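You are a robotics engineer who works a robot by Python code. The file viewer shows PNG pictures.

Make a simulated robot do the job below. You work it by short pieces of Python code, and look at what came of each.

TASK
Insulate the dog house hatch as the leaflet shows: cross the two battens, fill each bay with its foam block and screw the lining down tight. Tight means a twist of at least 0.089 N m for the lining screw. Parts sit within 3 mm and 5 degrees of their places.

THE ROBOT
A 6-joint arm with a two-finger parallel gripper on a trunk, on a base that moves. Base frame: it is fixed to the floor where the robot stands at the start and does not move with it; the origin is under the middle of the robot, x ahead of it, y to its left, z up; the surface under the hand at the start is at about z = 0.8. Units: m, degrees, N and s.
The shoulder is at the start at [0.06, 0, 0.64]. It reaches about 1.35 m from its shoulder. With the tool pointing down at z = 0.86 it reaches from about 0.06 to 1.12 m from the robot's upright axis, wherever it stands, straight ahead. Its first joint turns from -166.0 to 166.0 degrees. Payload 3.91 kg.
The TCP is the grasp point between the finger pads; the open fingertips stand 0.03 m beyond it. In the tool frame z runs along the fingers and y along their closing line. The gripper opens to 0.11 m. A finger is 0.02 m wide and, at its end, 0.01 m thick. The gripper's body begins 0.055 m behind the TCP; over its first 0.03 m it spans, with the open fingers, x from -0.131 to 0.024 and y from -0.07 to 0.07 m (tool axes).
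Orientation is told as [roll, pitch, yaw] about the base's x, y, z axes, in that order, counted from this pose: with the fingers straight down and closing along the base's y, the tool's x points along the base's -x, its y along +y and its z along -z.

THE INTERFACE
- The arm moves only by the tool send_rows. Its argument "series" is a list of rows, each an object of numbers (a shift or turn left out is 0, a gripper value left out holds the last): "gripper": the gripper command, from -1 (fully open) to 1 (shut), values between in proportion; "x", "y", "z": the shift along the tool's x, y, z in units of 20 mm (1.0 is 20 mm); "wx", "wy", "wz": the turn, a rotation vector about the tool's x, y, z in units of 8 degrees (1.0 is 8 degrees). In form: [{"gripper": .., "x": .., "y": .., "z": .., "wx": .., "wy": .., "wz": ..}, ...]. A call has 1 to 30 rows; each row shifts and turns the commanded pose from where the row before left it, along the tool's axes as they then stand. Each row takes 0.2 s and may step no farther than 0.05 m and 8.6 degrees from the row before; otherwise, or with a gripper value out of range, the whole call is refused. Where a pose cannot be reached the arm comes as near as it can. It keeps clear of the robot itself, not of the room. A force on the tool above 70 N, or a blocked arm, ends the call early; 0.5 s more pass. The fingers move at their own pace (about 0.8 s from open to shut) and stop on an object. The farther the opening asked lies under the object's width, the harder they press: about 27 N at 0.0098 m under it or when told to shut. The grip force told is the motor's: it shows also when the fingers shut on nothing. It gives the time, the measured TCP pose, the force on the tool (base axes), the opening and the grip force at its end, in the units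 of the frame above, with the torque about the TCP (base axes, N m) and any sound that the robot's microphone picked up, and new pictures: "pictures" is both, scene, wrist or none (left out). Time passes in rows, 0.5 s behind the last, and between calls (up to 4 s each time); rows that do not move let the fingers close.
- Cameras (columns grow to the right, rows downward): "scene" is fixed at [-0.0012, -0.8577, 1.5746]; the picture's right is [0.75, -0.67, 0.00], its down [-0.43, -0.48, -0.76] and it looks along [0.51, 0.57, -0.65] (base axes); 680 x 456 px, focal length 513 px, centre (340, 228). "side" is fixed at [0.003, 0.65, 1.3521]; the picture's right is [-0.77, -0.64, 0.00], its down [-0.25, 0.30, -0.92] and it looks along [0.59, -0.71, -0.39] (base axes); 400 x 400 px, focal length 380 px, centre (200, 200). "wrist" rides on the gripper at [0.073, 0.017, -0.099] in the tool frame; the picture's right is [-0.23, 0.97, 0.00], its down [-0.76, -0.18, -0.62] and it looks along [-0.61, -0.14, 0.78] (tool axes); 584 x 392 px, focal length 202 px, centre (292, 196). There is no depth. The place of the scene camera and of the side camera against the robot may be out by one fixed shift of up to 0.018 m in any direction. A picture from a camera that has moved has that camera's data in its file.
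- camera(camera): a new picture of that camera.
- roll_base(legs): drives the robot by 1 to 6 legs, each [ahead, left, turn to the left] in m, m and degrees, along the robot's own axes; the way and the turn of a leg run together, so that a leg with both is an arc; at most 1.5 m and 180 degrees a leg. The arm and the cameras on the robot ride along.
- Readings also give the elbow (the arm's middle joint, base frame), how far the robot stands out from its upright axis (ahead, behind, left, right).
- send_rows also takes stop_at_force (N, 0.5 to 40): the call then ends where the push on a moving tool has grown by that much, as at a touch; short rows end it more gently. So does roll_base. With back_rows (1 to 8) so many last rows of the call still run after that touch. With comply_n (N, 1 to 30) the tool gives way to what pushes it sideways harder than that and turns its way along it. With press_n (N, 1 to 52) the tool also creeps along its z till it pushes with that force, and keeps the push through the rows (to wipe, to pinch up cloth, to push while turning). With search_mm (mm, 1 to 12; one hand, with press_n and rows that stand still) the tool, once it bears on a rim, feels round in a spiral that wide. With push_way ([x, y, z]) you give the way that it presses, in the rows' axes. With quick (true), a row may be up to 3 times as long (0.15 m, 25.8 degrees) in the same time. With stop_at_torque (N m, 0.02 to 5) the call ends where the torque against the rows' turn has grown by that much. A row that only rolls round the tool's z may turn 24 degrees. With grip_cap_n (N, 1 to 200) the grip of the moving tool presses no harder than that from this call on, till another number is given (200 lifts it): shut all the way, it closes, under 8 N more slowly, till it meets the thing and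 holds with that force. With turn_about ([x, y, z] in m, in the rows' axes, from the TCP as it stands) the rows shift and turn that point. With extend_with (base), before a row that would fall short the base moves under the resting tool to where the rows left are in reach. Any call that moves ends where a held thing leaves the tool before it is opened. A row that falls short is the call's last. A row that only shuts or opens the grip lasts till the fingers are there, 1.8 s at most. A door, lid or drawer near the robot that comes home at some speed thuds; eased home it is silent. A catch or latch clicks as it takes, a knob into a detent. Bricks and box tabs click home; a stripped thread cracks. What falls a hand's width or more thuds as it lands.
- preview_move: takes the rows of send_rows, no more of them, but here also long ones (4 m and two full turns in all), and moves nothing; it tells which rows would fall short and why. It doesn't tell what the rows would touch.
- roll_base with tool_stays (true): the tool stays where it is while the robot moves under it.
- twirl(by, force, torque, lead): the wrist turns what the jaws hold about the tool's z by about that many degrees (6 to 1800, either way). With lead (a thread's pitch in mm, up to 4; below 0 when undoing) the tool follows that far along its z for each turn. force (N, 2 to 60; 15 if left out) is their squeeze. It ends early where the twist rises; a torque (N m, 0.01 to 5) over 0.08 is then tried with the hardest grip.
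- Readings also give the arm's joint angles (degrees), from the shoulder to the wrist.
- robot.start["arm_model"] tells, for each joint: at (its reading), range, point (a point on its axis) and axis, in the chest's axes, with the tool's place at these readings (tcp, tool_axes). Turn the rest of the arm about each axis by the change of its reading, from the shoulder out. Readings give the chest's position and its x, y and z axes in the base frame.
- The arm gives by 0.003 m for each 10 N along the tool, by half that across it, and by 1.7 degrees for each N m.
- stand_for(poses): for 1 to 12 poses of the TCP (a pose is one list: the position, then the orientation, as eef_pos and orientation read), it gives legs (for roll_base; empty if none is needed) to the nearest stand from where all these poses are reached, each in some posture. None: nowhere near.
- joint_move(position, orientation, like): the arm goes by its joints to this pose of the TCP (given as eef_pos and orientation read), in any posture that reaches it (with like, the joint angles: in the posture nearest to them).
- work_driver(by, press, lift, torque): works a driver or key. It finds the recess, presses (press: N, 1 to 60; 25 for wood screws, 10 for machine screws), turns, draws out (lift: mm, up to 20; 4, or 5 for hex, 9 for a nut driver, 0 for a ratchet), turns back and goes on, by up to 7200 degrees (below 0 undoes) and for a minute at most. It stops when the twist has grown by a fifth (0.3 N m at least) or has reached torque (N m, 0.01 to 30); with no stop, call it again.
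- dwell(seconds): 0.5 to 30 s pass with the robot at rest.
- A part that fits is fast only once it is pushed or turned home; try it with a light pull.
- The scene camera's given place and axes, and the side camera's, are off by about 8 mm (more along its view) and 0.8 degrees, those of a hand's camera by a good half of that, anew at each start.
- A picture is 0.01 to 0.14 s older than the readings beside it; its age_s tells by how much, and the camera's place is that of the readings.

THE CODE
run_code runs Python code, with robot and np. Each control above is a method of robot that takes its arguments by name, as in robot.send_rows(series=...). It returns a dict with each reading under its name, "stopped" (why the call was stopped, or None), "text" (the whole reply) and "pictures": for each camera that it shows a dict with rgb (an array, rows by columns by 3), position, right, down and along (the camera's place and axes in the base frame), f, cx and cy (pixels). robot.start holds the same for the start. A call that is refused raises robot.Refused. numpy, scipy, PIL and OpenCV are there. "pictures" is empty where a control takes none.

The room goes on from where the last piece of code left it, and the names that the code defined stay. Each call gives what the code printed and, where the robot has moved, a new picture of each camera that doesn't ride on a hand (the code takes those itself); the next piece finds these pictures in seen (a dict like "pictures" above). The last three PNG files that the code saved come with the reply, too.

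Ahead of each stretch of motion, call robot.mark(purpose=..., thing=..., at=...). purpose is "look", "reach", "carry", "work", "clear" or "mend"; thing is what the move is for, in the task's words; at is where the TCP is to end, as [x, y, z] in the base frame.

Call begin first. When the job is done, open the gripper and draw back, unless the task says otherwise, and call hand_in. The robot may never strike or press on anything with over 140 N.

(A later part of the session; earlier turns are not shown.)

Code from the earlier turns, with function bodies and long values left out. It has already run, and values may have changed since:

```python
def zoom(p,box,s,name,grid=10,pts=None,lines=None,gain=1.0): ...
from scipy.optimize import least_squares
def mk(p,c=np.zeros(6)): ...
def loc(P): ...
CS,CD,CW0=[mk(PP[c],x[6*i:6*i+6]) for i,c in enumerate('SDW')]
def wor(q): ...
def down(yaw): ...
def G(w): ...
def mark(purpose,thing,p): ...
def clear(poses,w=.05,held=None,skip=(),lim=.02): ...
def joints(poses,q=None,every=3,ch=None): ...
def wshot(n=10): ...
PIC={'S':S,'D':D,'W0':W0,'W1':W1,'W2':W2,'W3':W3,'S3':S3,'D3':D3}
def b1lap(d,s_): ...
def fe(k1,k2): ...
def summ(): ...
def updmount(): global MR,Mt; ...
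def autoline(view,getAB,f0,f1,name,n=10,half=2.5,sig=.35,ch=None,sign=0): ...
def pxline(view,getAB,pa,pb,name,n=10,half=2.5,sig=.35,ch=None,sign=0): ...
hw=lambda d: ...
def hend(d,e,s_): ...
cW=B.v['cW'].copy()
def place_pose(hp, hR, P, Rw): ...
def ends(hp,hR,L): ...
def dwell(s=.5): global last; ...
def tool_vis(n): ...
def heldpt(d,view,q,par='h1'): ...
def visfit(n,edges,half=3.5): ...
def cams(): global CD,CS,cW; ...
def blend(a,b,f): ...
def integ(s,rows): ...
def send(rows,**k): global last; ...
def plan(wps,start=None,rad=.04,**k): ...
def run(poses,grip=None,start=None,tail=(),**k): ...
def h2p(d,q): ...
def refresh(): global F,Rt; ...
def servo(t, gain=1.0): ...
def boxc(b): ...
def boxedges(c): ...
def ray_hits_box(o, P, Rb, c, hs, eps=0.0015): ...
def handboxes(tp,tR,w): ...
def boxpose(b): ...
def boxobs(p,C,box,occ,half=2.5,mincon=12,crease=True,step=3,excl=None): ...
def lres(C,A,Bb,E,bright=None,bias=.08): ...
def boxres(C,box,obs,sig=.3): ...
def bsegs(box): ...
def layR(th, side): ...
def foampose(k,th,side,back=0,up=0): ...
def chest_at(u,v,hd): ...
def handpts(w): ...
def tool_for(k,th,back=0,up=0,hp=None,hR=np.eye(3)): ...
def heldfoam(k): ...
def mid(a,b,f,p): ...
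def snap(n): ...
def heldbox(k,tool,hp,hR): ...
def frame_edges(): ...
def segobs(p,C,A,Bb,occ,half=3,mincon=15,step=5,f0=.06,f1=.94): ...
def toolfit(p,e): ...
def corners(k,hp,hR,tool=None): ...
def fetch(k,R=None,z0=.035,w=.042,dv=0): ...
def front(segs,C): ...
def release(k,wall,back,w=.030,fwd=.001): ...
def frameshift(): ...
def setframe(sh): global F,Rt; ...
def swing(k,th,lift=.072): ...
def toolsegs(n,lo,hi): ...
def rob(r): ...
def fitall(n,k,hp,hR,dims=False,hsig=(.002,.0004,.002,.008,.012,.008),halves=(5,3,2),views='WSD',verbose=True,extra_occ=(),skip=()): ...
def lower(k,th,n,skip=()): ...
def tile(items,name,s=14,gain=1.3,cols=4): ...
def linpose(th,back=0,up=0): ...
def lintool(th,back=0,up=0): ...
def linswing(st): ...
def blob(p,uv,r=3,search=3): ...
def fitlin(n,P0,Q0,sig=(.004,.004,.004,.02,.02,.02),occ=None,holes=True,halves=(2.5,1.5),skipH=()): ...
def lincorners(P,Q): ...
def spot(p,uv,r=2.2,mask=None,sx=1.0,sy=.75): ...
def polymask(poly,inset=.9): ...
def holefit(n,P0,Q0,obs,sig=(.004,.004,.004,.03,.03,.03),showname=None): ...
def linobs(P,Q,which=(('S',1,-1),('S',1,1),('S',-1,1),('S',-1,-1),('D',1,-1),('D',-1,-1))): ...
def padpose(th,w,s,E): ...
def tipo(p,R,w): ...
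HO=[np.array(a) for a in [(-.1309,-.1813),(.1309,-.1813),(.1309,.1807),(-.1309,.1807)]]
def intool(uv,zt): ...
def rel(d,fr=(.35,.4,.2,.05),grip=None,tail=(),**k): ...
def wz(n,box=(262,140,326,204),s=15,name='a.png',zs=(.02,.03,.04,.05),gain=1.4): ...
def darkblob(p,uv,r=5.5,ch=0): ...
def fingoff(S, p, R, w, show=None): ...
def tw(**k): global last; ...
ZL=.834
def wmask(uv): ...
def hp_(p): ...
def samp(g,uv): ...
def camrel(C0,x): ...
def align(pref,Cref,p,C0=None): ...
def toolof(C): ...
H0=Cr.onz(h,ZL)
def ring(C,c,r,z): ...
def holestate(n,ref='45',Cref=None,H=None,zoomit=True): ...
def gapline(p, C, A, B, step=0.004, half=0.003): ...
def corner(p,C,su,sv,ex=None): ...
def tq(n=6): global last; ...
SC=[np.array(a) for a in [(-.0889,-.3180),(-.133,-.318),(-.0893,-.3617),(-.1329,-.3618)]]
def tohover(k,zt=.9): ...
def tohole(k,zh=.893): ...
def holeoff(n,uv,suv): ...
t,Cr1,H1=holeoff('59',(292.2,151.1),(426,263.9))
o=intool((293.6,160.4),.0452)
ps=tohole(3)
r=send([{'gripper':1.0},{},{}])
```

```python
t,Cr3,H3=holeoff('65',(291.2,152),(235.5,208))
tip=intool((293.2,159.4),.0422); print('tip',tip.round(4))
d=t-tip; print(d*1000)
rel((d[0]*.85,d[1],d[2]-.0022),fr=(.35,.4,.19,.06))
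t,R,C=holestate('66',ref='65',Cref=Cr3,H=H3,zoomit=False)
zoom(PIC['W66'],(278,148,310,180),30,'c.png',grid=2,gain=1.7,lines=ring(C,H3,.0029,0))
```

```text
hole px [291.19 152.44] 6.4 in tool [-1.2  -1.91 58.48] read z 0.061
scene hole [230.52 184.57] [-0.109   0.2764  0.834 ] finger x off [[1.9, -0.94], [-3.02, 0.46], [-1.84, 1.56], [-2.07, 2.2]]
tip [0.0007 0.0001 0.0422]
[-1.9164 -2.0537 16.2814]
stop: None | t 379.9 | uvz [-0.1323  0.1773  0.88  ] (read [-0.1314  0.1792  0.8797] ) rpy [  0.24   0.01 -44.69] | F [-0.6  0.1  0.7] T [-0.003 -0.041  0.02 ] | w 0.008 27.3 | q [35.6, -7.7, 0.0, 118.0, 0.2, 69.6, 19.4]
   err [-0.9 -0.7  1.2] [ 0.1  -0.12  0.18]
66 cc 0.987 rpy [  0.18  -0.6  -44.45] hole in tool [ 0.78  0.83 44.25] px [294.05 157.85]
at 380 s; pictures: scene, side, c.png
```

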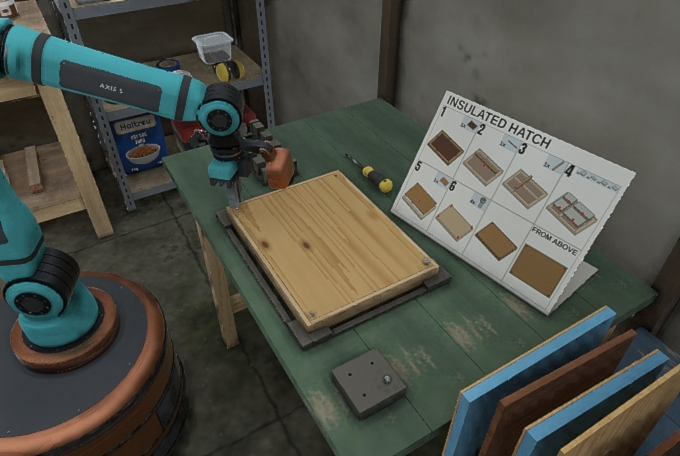

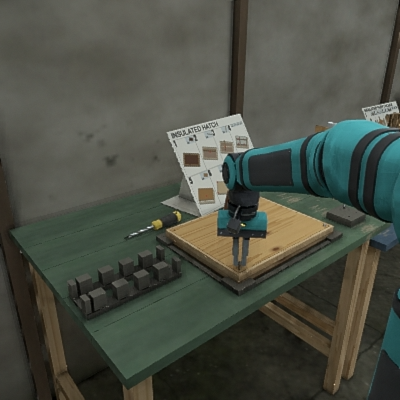

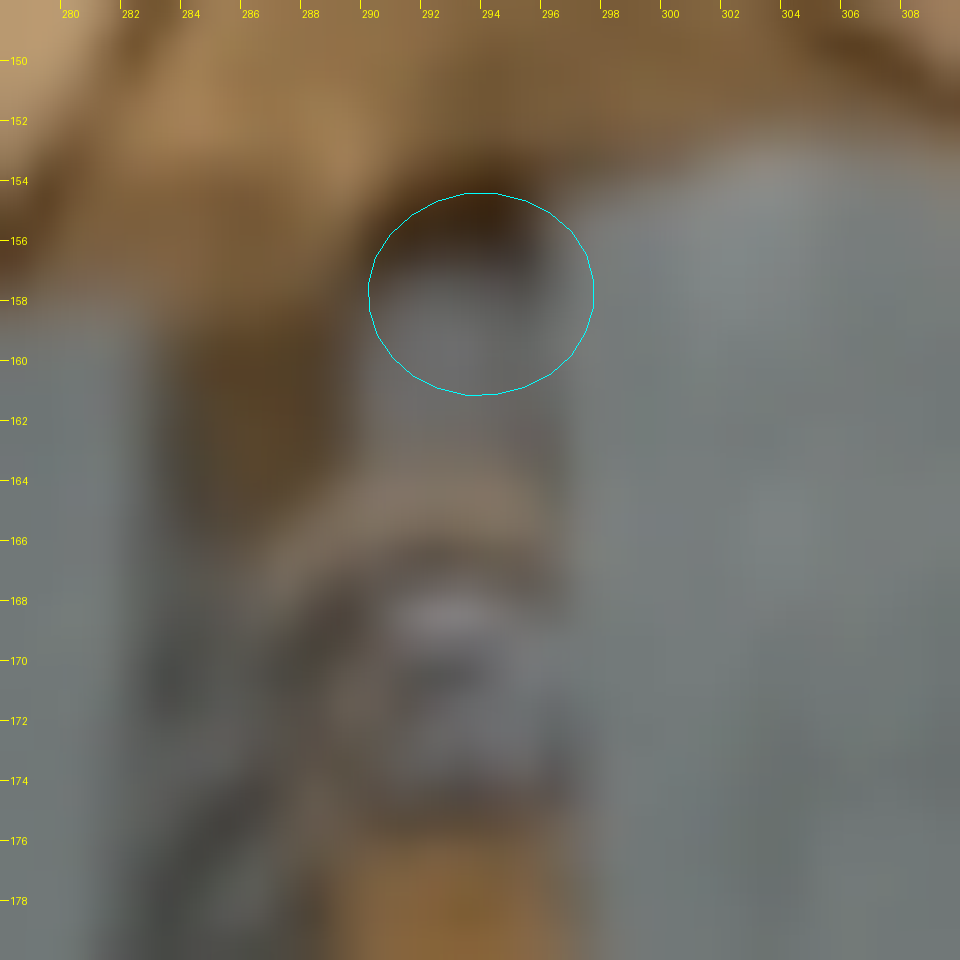

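```python
send([{'z':.04,'y':.0125,'x':.0225}]*2+[{'z':.055}]*9,stop_at_force=4)
t,R,C=holestate('67',ref='65',Cref=Cr3,H=H3)
```

```text
stop: stopped in row 10: the force on the tool changed by as much as was asked; the commanded pose now lies on the row's line, as far along as the tool got | t 382.4 | uvz [-0.1328  0.1792  0.8707] (read [-0.1305  0.18    0.8709] ) rpy [  0.08   0.06 -44.63] | F [-1.1 -1.1  0.5] T [-0.031  0.004  0.01 ] | w 0.008 26.9 | q [35.4, -7.4, 0.0, 118.8, 0.2, 68.6, 19.6]
   > stopped in row 10: the force on the tool changed by as much as was asked; the commanded pose now lies on the row's line, as far along as the tool got
67 cc 0.989 rpy [  0.6   -0.45 -44.44] hole in tool [ 0.55 -0.21 34.2 ] px [292.85 164.99]
at 382 s; pictures: scene, side, w67.png
```

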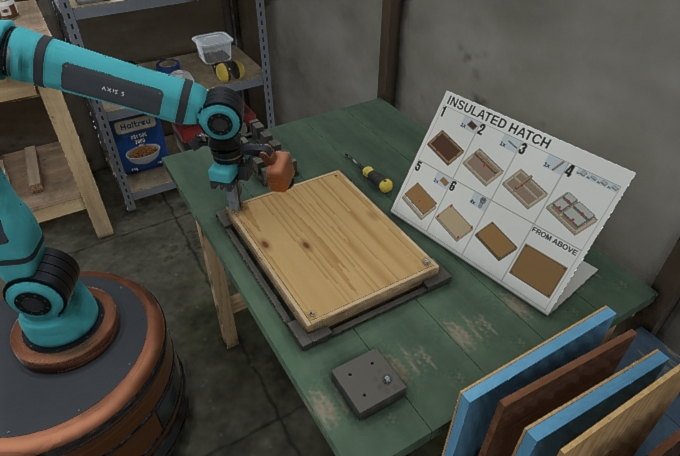

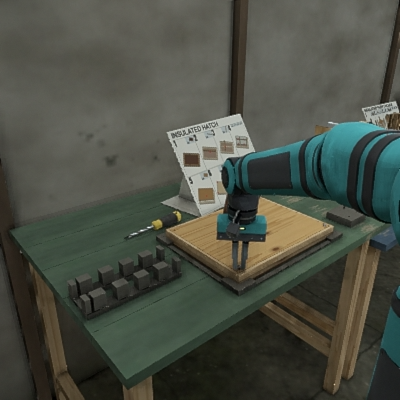

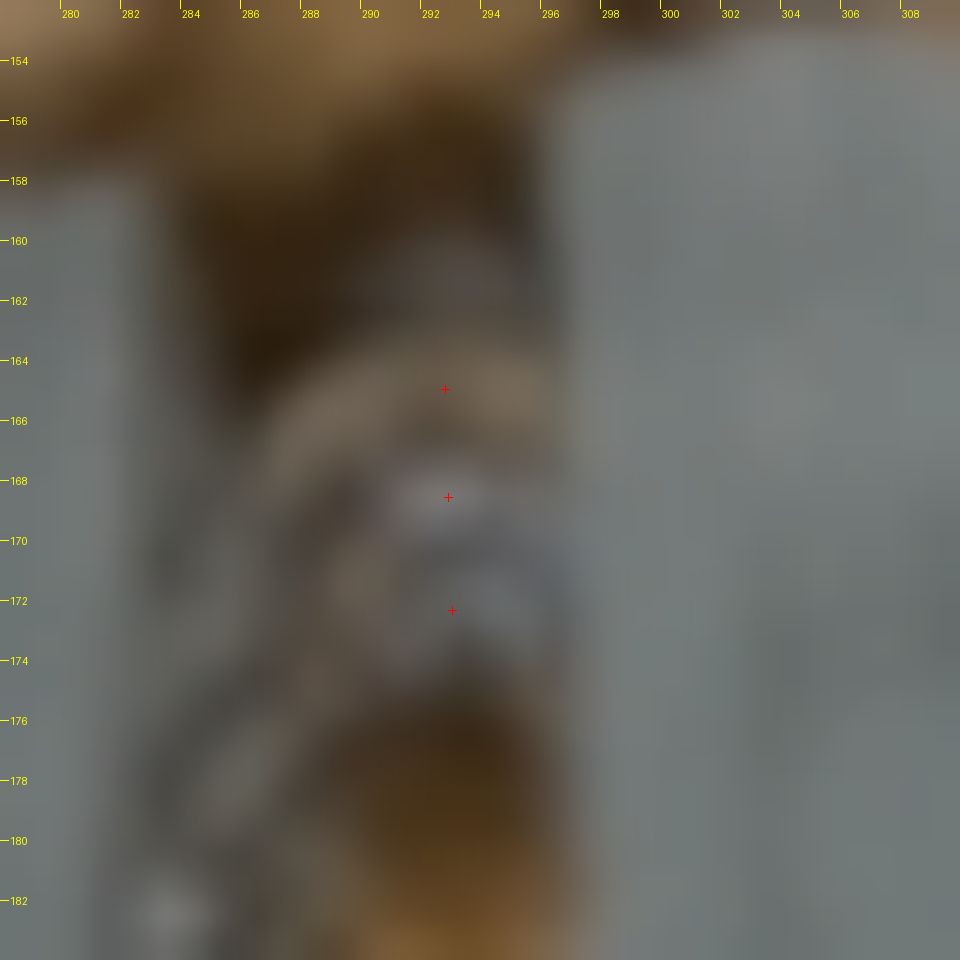

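```python
mark('work','lining screw',np.r_[HO[3],.869])
r=tw(by=360,force=20,lead=1.1)
t,R,C=holestate('68',ref='65',Cref=Cr3,H=H3)
```

```text
stop: None | t 406.1 | uvz [-0.1317  0.1799  0.8697] (read [-0.1316  0.18    0.8693] ) rpy [  0.71   0.07 -45.11] | F [-0.1 -0.2  0.4] T [ 0.004 -0.02  -0.02 ] | w 0.0151 0.0 | q [35.6, -7.4, 0.0, 119.0, 0.6, 68.3, 19.7]
   > mean force: [0.05, 0.02, 0.19]
   > fingers rolled: 360.0
   > strokes: 4
68 cc 0.978 rpy [  1.23  -0.75 -44.59] hole in tool [-1.54  0.95 33.93] px [295.03 167.29]
at 406 s; pictures: scene, side, w68.png
```

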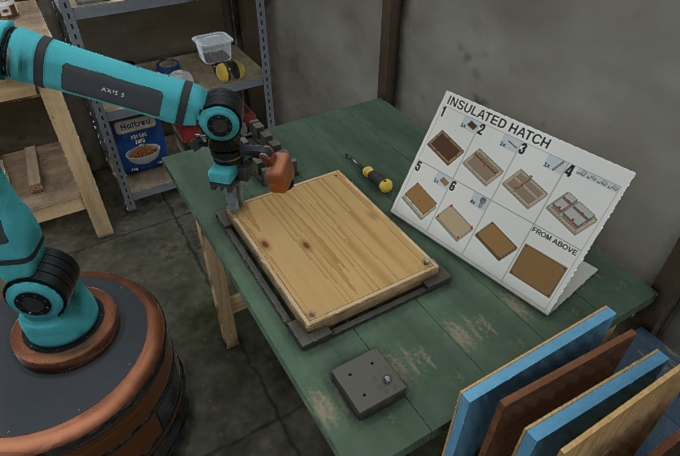

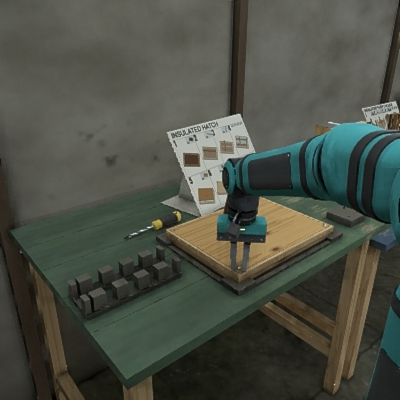

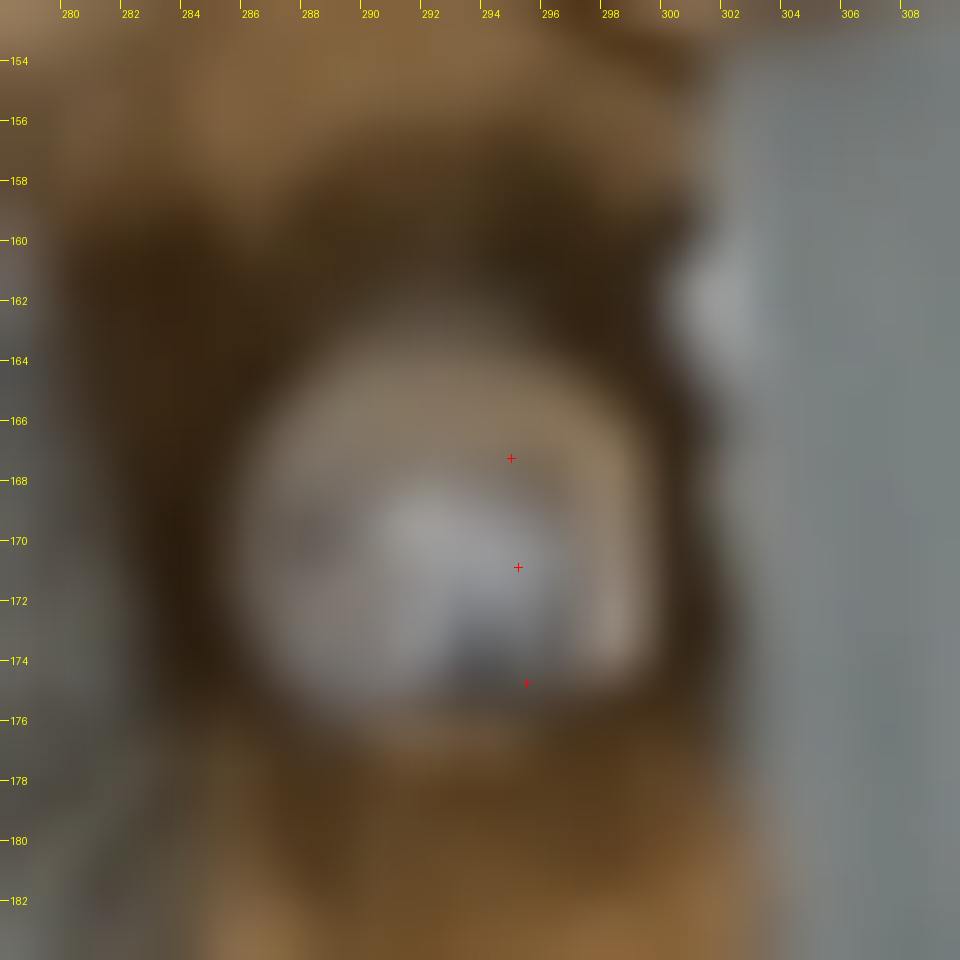

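```python
def cornerfit(p,su,sv,C=None):
    C=C or mk(p,cW)
    a=gapline(p,C,(su*.1417,sv*.188),(su*.1417,sv*.10),step=.002,half=.004);b=gapline(p,C,(su*.138,sv*.1917),(su*.05,sv*.1917),step=.002,half=.004)
    def ok(a):
        x,y=a[:,3],a[:,4];w=p['w']
        return ~((x>293-(w/2+.017)*1600-8)&(x<293+(w/2+.017)*1600+14)&(y>149))
    a=a[ok(a)];b=b[ok(b)]
    def rob(x,y,x0):
        k=np.ones(len(x),bool)
        for it in range(4):
            s=least_squares(lambda c:np.r_[(c[0]+c[1]*(x[k]-x0)-y[k])/.0001,c[1]/.004],[np.median(y),0],loss='soft_l1').x
            k=abs(s[0]+s[1]*(x-x0)-y)<.0005
        return s[0],k.sum()
    u,n1=rob(a[:,1],a[:,0],sv*.181);v,n2=rob(b[:,0],b[:,1],su*.131)
    return np.array([u,v]),(n1,n2),C
c65,n,_=cornerfit(PIC['W65'],-1,1);off3=loc(H3)[:2]-c65;print(c65,n,off3)
for k in ('66','67','68'):
    c,n,C=cornerfit(PIC['W'+k],-1,1);H=wor(np.r_[c+off3,ZL]);p,R=toolof(C);print(k,c,n,C.proj(H).round(2),(R.T@(loc(H)-p)*1000).round(2))
c59,n,_=cornerfit(PIC['W59'],1,-1);off1=loc(H1)[:2]-c59;print(c59,n,off1)
for k in ('60','61','62'):
    c,n,C=cornerfit(PIC['W'+k],1,-1);H=wor(np.r_[c+off1,ZL]);p,R=toolof(C);print(k,c,n,C.proj(H).round(2),(R.T@(loc(H)-p)*1000).round(2))
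c45,n,_=cornerfit(PIC['W45'],-1,-1);off0=loc(H0)[:2]-c45;print(c45,n,off0)
for k in ('46','47','48','49','50','51','52','53','54','55','56'):
    try:
        c,n,C=cornerfit(PIC['W'+k],-1,-1);H=wor(np.r_[c+off0,ZL]);p,R=toolof(C);print(k,c,n,C.proj(H).round(2),(R.T@(loc(H)-p)*1000).round(2))
    except Exception as e: print(k,e)
```

```text
[-0.1429  0.1894] (np.int64(17), np.int64(30)) [ 0.011  -0.0109]
66 [-0.1429  0.1891] (np.int64(13), np.int64(23)) [293.93 157.31] [ 0.36  0.66 45.98]
67 [-0.143   0.1898] (np.int64(12), np.int64(25)) [293.82 164.78] [-0.82  0.22 36.65]
68 [-0.1418  0.1902] (np.int64(1), np.int64(21)) [293.17 165.9 ] [-1.06 -0.34 35.65]
[ 0.1411 -0.1916] (np.int64(35), np.int64(29)) [-0.0104  0.01  ]
60 [ 0.1416 -0.1922] (np.int64(32), np.int64(24)) [293.65 160.13] [-1.29  0.04 44.68]
61 [ 0.1419 -0.1927] (np.int64(30), np.int64(25)) [293.3  165.85] [-1.65 -0.37 36.72]
62 [ 0.1431 -0.1917] (np.int64(29), np.int64(24)) [293.76 166.83] [-1.81 -0.06 35.42]
[-0.1421 -0.1939] (np.int64(44), np.int64(10)) [0.0108 0.0105]
46 [-0.1411 -0.1918] (np.int64(36), np.int64(11)) [293.09 158.45] [-0.97 -0.31 46.96]
47 [-0.1415 -0.1916] (np.int64(36), np.int64(13)) [293.78 163.93] [ 0.22  0.43 36.05]
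48 [-0.1414 -0.1931] (np.int64(36), np.int64(11)) [293.95 165.65] [-1.38  0.19 36.34]
49 [-0.1407 -0.1933] (np.int64(37), np.int64(11)) [293.43 165.2 ] [ 0.58  0.23 33.68]
50 [-0.1424 -0.1931] (np.int64(35), np.int64(12)) [293.46 167.47] [-0.17  0.06 31.76]
51 [-0.1416 -0.1921] (np.int64(22), np.int64(33)) [293.07 166.46] [ 0.52 -0.06 32.09]
52 [-0.1417 -0.193 ] (np.int64(25), np.int64(28)) [293.02 166.95] [ 0.12 -0.19 32.11]
53 [-0.1408 -0.1928] (np.int64(35), np.int64(14)) [293.18 167.81] [-0.6  -0.25 32.12]
54 [-0.1419 -0.1928] (np.int64(35), np.int64(16)) [294.43 167.38] [ 0.84  0.99 29.87]
55 [-0.1416 -0.1939] (np.int64(35), np.int64(15)) [294.13 169.19] [-0.94  0.37 30.51]
56 [-0.1415 -0.1937] (np.int64(35), np.int64(15)) [294.25 168.87] [-0.69  0.51 30.49]
at 406 s; pictures: none, as the robot has not moved
```

```python
ps=tohover(2); clear(ps[1:],.02); joints(ps,every=0)
mark('reach','lining screw',np.r_[SC[2],.862])
run(ps,grip=G(.02))
snap('69'); wz('69',box=(276,140,308,172),s=30,zs=(.0465,),gain=1.3)
zoom(PIC['S69'],(222,194,246,218),30,'b.png',grid=2,gain=1.3,pts=[CS.proj(wor([-.1312,.1803,ZL+z])) for z in (0,.004,.008)])
```

```text
15 rows; near: {('tip', 'blk'): (0.012, 14)}
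max step 6.0
stop: None | t 409.8 | uvz [-0.0896 -0.3629  0.8822] (read [-0.0894 -0.3622  0.8828] ) rpy [  0.02  -0.16 -45.21] | F [-0.4  0.6  0. ] T [0.001 0.051 0.03 ] | w 0.0201 0.1 | q [67.1, 31.0, 0.0, 67.0, 0.1, 81.5, -11.6]
   err [-0.3 -1.2  0.3] [-0.1  -0.13 -0.21]
at 410 s; pictures: scene, side, a.png, b.png
```

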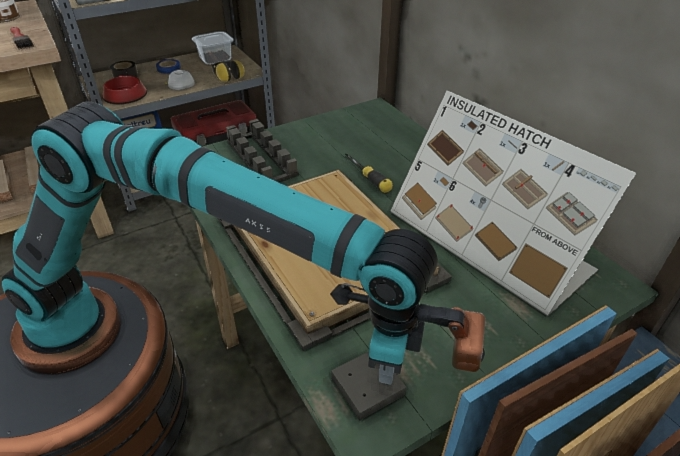

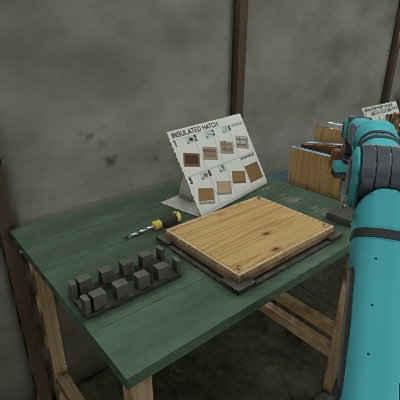

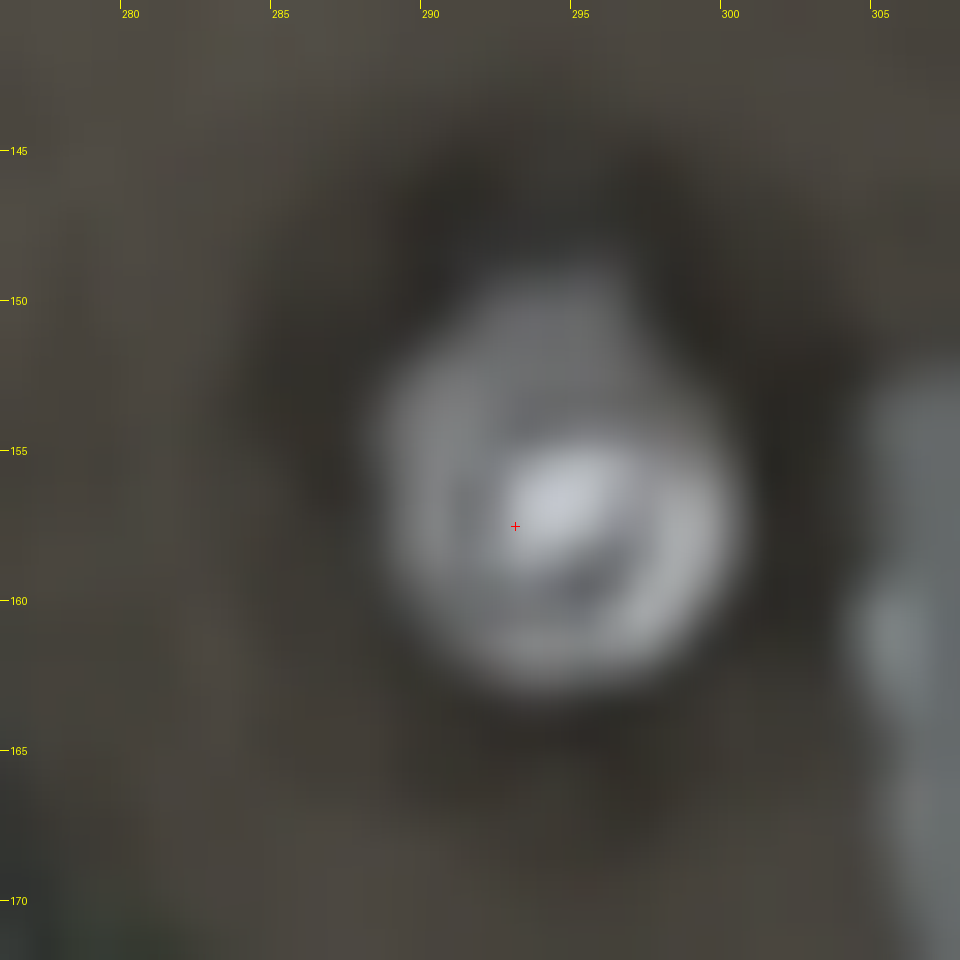

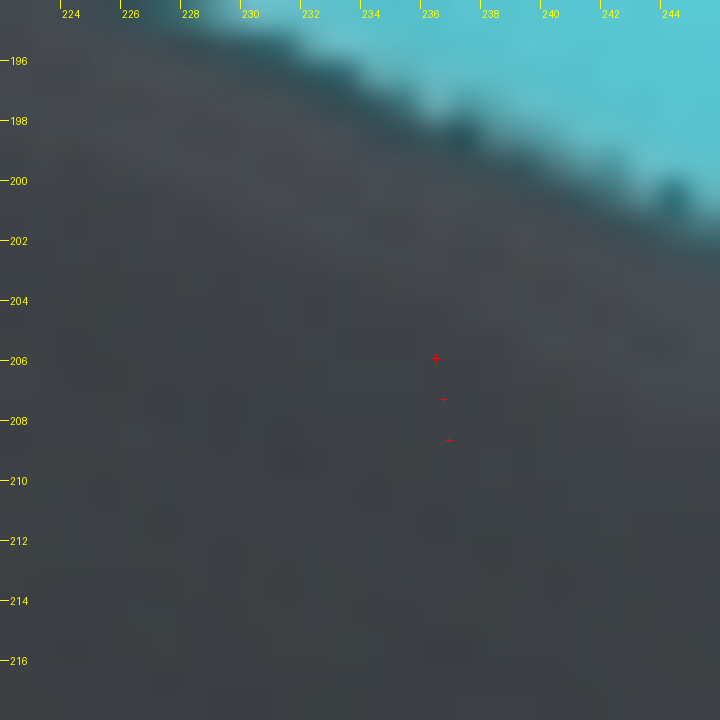

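```python
o=intool((294.6,158.1),.046); print(o)
rel((o[0],o[1]*.8,.0208),fr=(.3,.4,.22,.08))
snap('70'); wz('70',box=(278,152,310,184),s=30,zs=(.0255,.03,.04),gain=1.7)
```

```text
[-0.0004  0.001   0.046 ]
stop: None | t 410.8 | uvz [-0.0877 -0.3605  0.8611] (read [-0.0883 -0.3614  0.8636] ) rpy [  0.09  -0.25 -45.14] | F [ 0.4 -0.9  0.2] T [0.018 0.013 0.01 ] | w 0.0201 0.1 | q [67.1, 31.2, 0.0, 69.0, 0.0, 79.4, -11.5]
   err [ 0.8  1.3 -0.2] [-0.09 -0.2  -0.08]
at 411 s; pictures: scene, side, a.png
```

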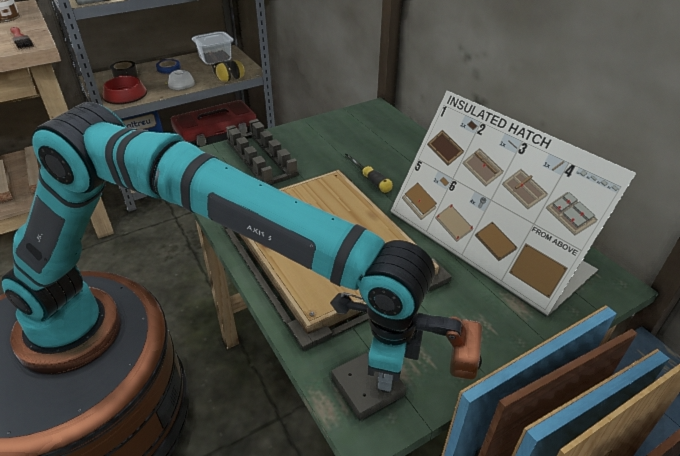

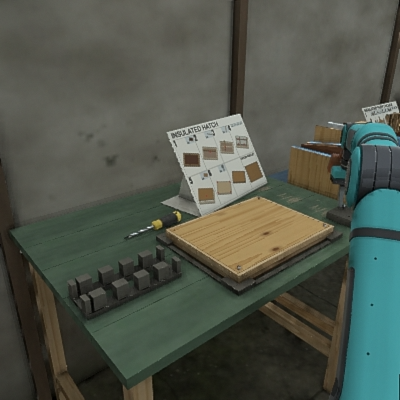

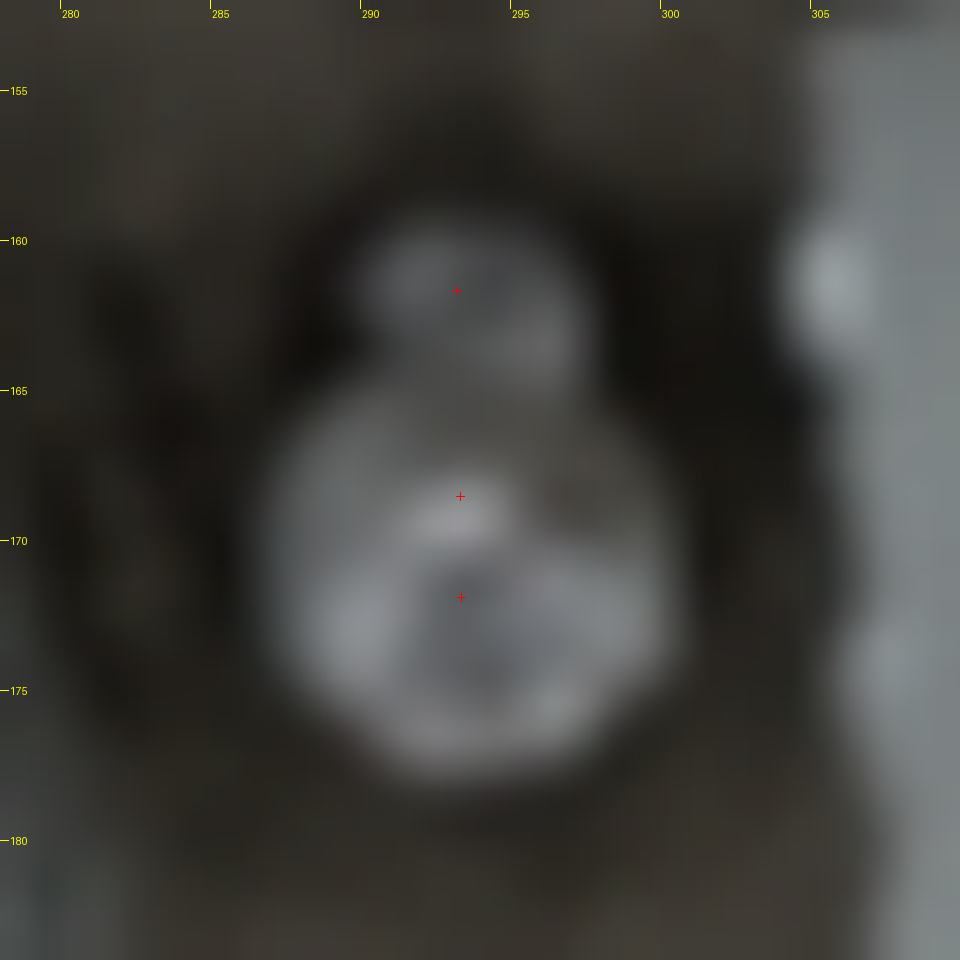

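```python
ps=tohole(2); clear(ps[1:],.008); joints(ps,every=0)
clear([(np.r_[HO[2],.866],down(y)) for y in range(0,-361,-10)],.016,skip=('lid',),lim=.04)
r=send([{'gripper':1.0},{},{}])
if .007<r['gripper_width']<.0095:
    mark('carry','lining screw',np.r_[HO[2],.87])
    run(ps)
    snap('71'); wz('71',box=(252,110,336,194),s=11,zs=(.0255,.03,.043,.059))
    zoom(PIC['W71'],(0,0,584,392),1.8,'b.png',grid=50)
```

```text
17 rows; near: {}
max step 3.5
37 rows; near: {('tip', 'table'): (0.036, 36), ('tip', 'fix'): (0.0315, 36), ('orange', 'leaf'): (0.0535, 7)}
stop: None | t 411.8 | uvz [-0.0875 -0.3605  0.8613] (read [-0.0881 -0.3614  0.8638] ) rpy [  0.07  -0.18 -45.15] | F [-0.6 -0.1  0.1] T [0.036 0.027 0.02 ] | w 0.0079 26.7 | q [67.1, 31.2, 0.0, 68.9, 0.0, 79.5, -11.5]
   > mean force: [0.04, 0.12, 0.09]
   err [0.7 0.9 0.1] [-0.02 -0.08 -0.06]
stop: None | t 416.1 | uvz [0.1283 0.1796 0.8921] (read [0.1287 0.18   0.8929] ) rpy [ -0.17  -0.09 -44.63] | F [ 0.8  0.1 -0.6] T [-0.002  0.01   0.03 ] | w 0.0079 26.7 | q [26.7, 15.0, 0.0, 90.3, -0.3, 74.6, 28.4]
   err [-2.6 -1.1 -0.9] [-0.18  0.06  0.38]
at 416 s; pictures: scene, side, a.png, b.png
```

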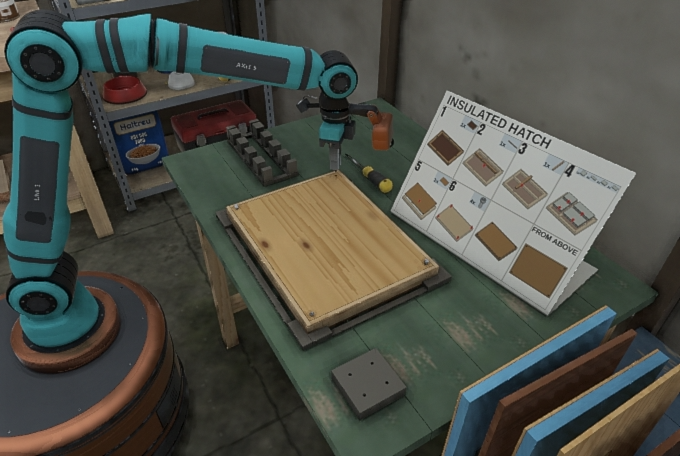

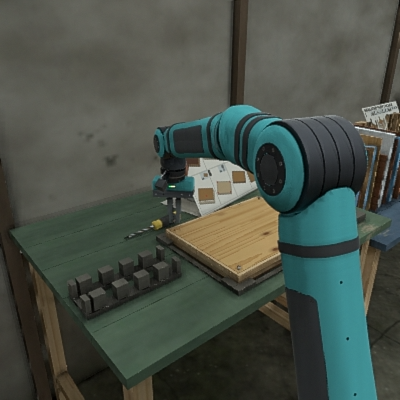

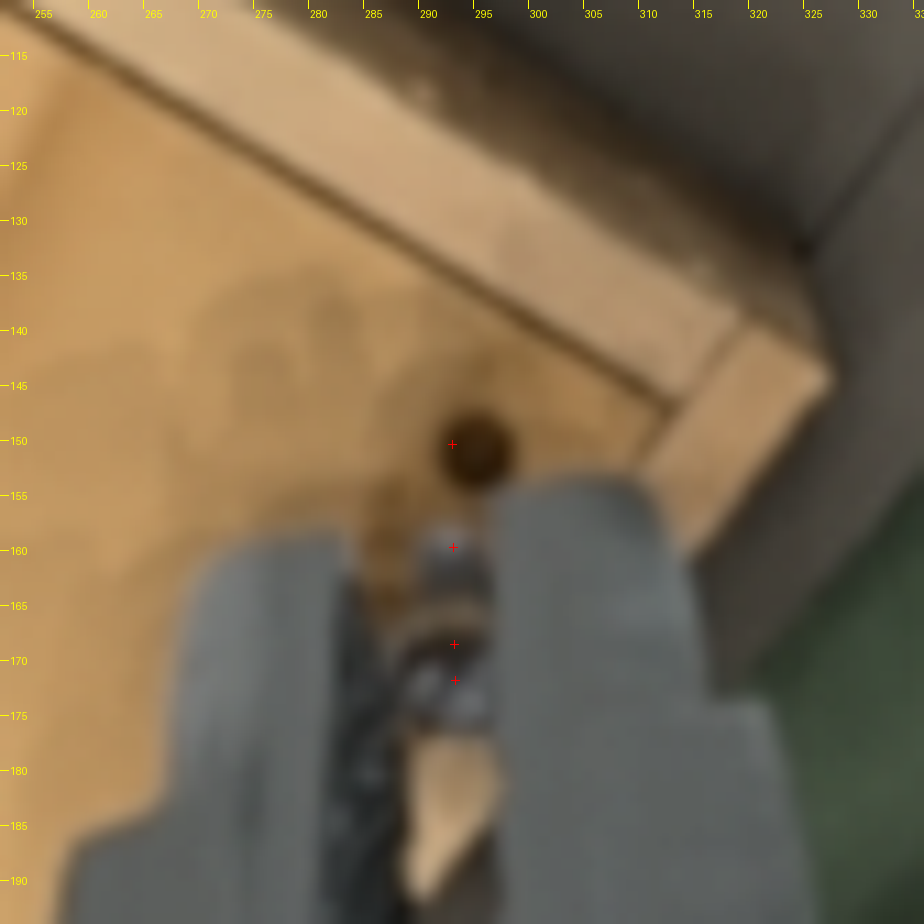

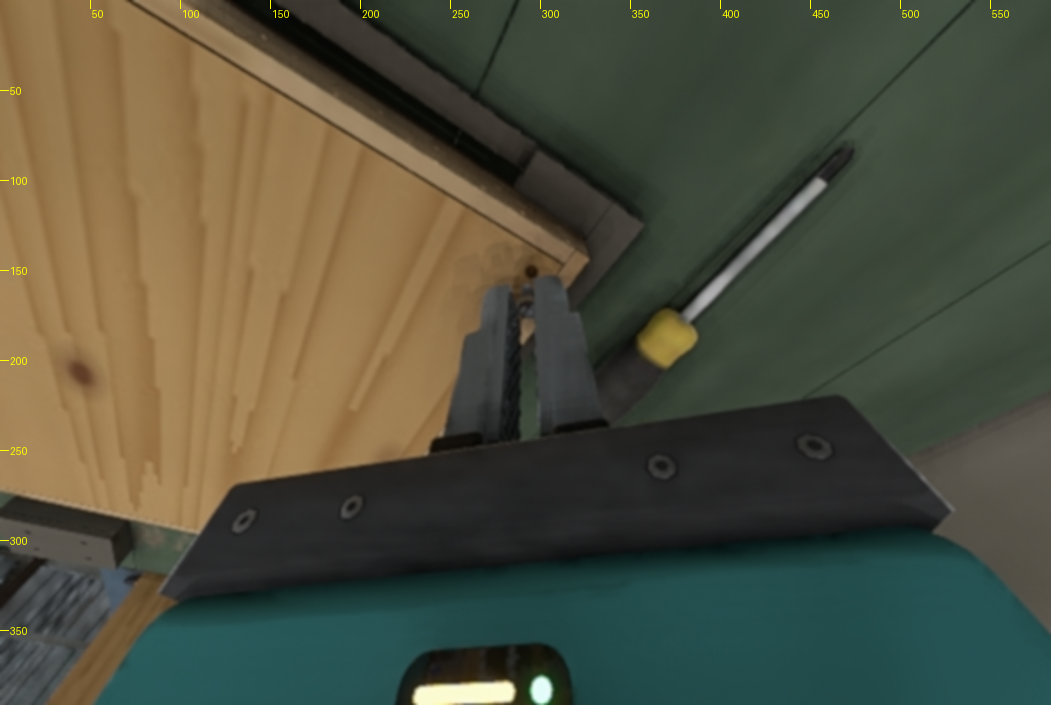

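```python
t,Cr2,H2=holeoff('71',(295.4,151.1),None)
tip=intool((293.0,160.3),.0425); print('tip',tip.round(4))
d=t-tip; print(d*1000)
rel((d[0]+.0004,d[1]*.9,d[2]-.0018),fr=(.35,.4,.19,.06))
PIC['W72']=wshot(16)
c71,n,_=cornerfit(PIC['W71'],1,1);print(n);off2=loc(H2)[:2]-c71
t,R,C=holestate('72',ref='71',Cref=Cr2,H=H2,zoomit=False)
zoom(PIC['W72'],(278,148,310,180),30,'c.png',grid=2,gain=1.7,lines=ring(C,H2,.0029,0))
```

```text
hole px [295.39 151.65] 6.9 in tool [-1.14  1.66 58.12] read z 0.0589
tip [-0.0002 -0.0002  0.0425]
[-0.9772  1.882  15.615 ]
stop: None | t 417.1 | uvz [0.1302 0.1808 0.8777] (read [0.1317 0.1826 0.8803] ) rpy [ -0.17  -0.05 -44.69] | F [-0.1 -0.6 -0.1] T [ 0.015 -0.028 -0.01 ] | w 0.0079 27.1 | q [26.6, 15.3, 0.0, 91.3, -0.3, 73.3, 28.6]
   err [-1.5 -0.4 -1.2] [-0.1   0.07  0.2 ]
numpy/_core/fromnumeric.py:3860: RuntimeWarning: Mean of empty slice.
  return _methods._mean(a, axis=axis, dtype=dtype,
numpy/_core/_methods.py:144: RuntimeWarning: invalid value encountered in scalar divide
  ret = ret.dtype.type(ret / rcount)
Traceback (most recent call last):
  File "code143", line 6, in <module>
    c71,n,_=cornerfit(PIC['W71'],1,1);print(n);off2=loc(H2)[:2]-c71
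            ~~~~~~~~~^^^^^^^^^^^^^^^^
  File "code139", line 14, in cornerfit
    u,n1=rob(a[:,1],a[:,0],sv*.181);v,n2=rob(b[:,0],b[:,1],su*.131)
         ~~~^^^^^^^^^^^^^^^^^^^^^^^
  File "code139", line 11, in rob
    s=least_squares(lambda c:np.r_[(c[0]+c[1]*(x[k]-x0)-y[k])/.0001,c[1]/.004],[np.median(y),0],loss='soft_l1').x
      ~~~~~~~~~~~~~^^^^^^^^^^^^^^^^^^^^^^^^^^^^^^^^^^^^^^^^^^^^^^^^^^^^^^^^^^^^^^^^^^^^^^^^^^^^^^^^^^^^^^^^^^^^
ValueError: Initial guess is outside of provided bounds
at 417 s; pictures: scene, side
```

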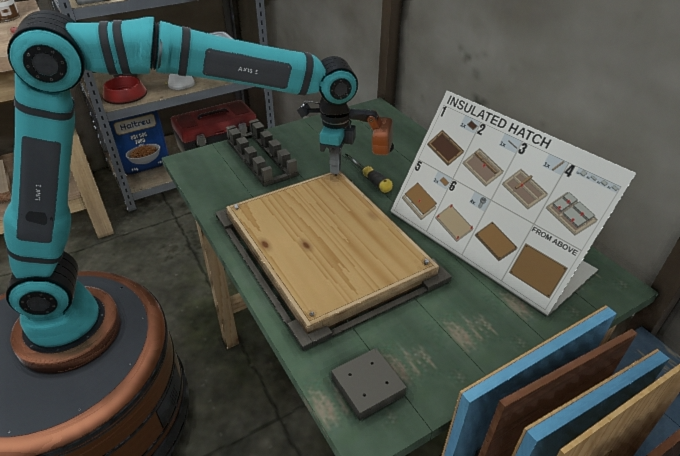

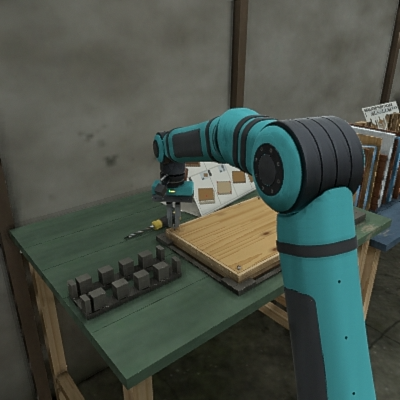

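```python
t,R,C=holestate('72',ref='71',Cref=Cr2,H=H2,zoomit=False)
zoom(PIC['W72'],(278,148,310,180),30,'c.png',grid=2,gain=1.7,lines=ring(C,H2,.0029,0))
```

```text
72 cc 0.995 rpy [ -0.2   -0.06 -44.63] hole in tool [-0.91 -0.42 44.42] px [292.95 159.98]
at 417 s; pictures: c.png
```

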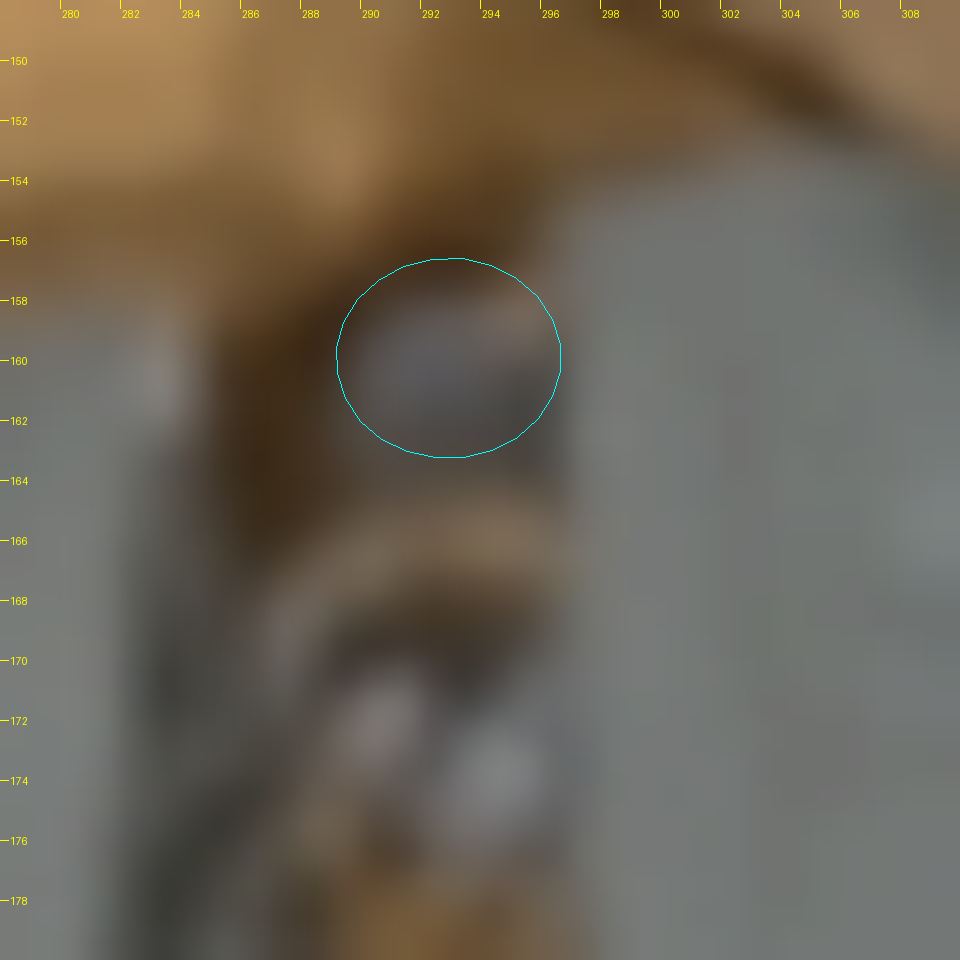

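```python
send([{'z':.055}]*10,stop_at_force=4)
t,R,C=holestate('73',ref='71',Cref=Cr2,H=H2)
if t[2]<.038:
    mark('work','lining screw',np.r_[HO[2],.869])
    r=tw(by=360,force=20,lead=1.1)
    t,R,C=holestate('74',ref='71',Cref=Cr2,H=H2)
```

```text
stop: stopped in row 9: the force on the tool changed by as much as was asked; the commanded pose now lies on the row's line, as far along as the tool got | t 419.3 | uvz [0.1299 0.1804 0.8705] (read [0.1314 0.1822 0.8709] ) rpy [ -0.29  -0.05 -44.67] | F [-1.5  1.4 -1.1] T [ 0.007  0.072 -0.01 ] | w 0.0078 26.6 | q [26.6, 15.5, 0.0, 91.8, -0.3, 72.7, 28.6]
   > stopped in row 9: the force on the tool changed by as much as was asked; the commanded pose now lies on the row's line, as far along as the tool got
73 cc 0.991 rpy [ -0.23   0.   -44.62] hole in tool [-1.61 -0.13 37.2 ] px [293.59 165.41]
stop: None | t 443.4 | uvz [0.1322 0.1807 0.87  ] (read [0.1312 0.1816 0.87  ] ) rpy [ -0.53   0.58 -44.84] | F [-0.2  0.1 -0.6] T [ 0.012 -0.008  0.02 ] | w 0.015 0.0 | q [26.7, 15.8, 0.0, 91.5, -0.1, 73.3, 28.6]
   > mean force: [-0.17, 0.4, -0.11]
   > fingers rolled: 360.0
   > strokes: 4
74 cc 0.991 rpy [ -0.42   0.61 -44.78] hole in tool [-0.99 -0.13 36.11] px [293.42 165.44]
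at 443 s; pictures: scene, side, w73.png, w74.png
```

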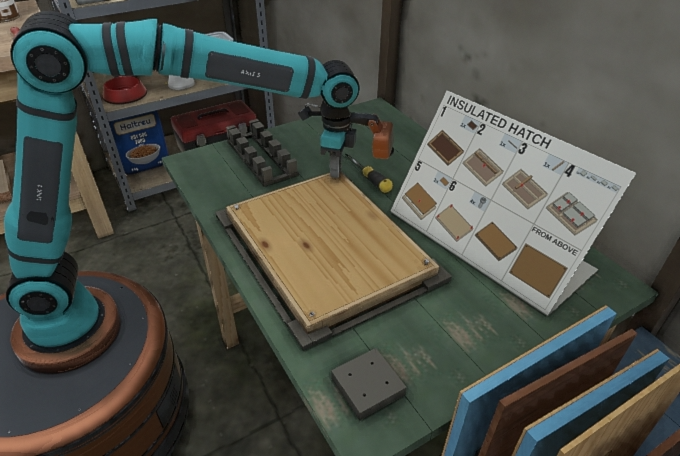

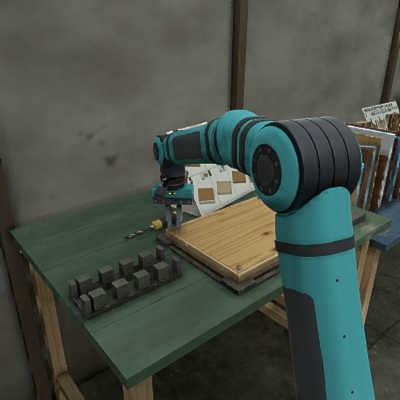

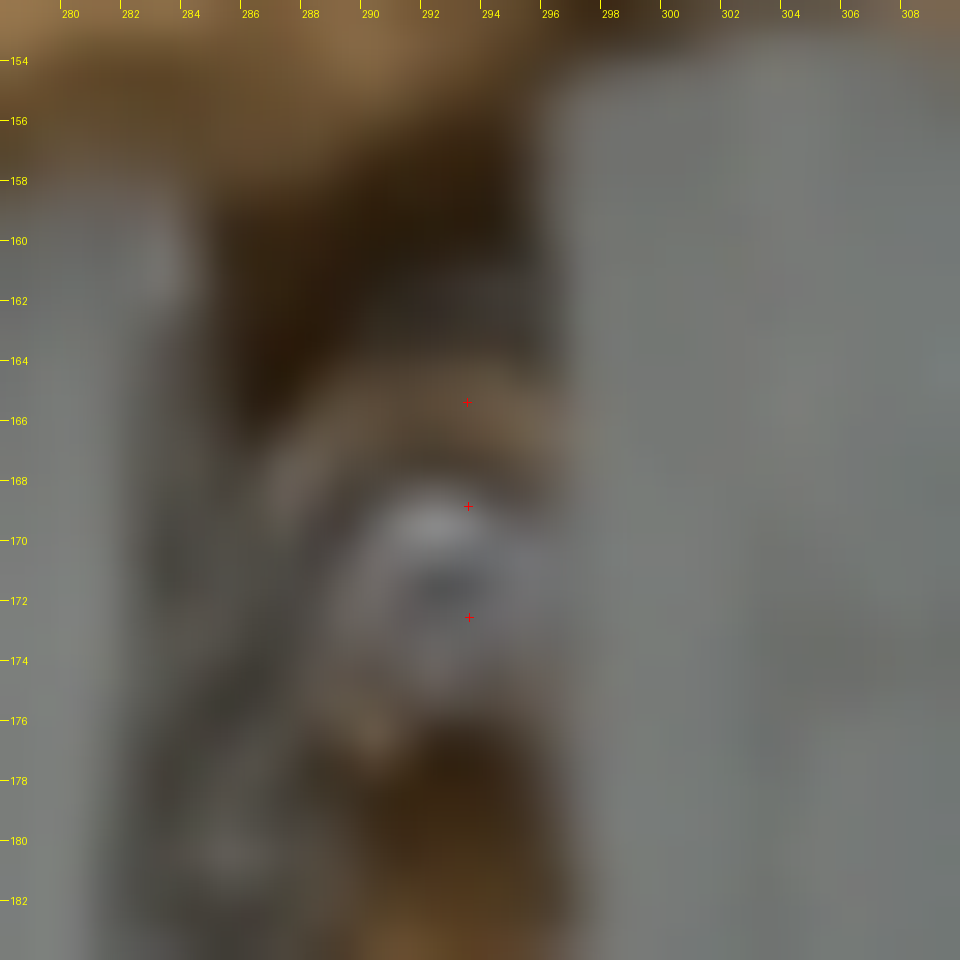

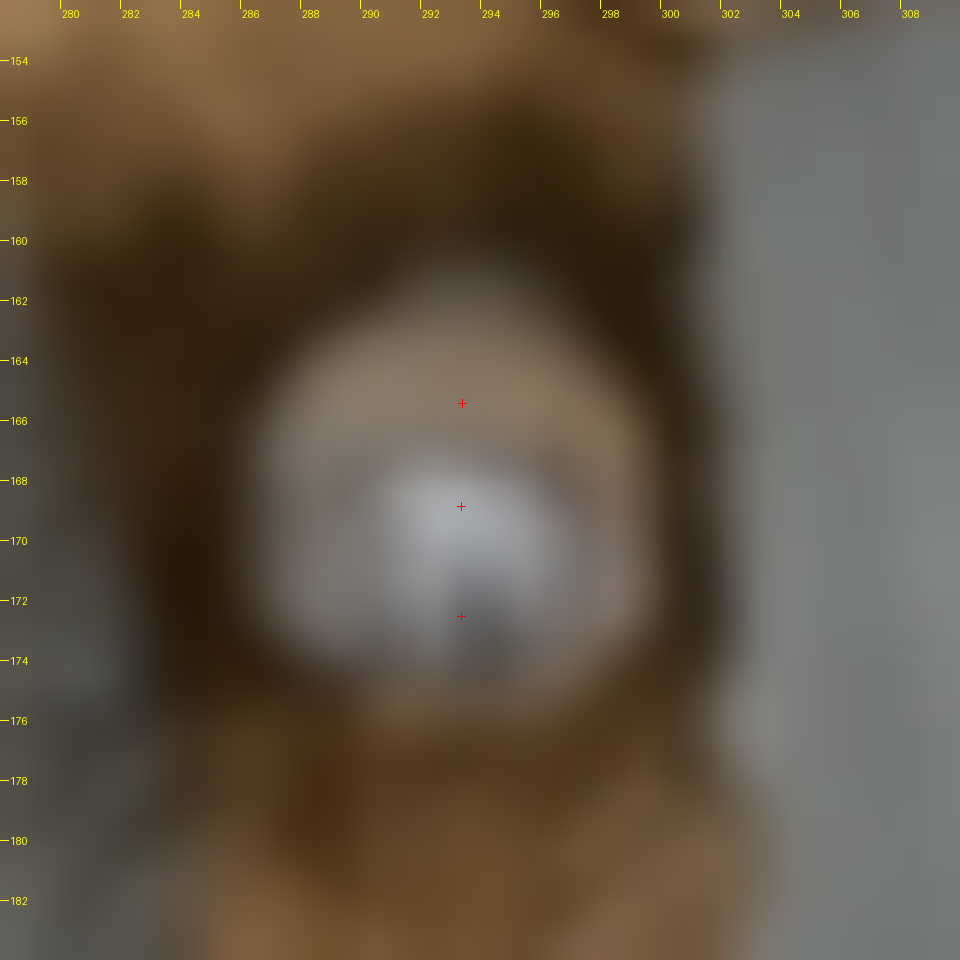

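```python
Wd=PIC['W74'];C74=C
zoom(Wd,(320,60,500,245),5.4,'a.png',grid=10,gain=1.4)
zoom(PIC['S41'],(340,145,400,200),16,'b.png',grid=5,gain=1.4)
zoom(PIC['D41'],(118,205,188,245),15,'c.png',grid=5,gain=1.4)
```

```text
at 443 s; pictures: a.png, b.png, c.png
```

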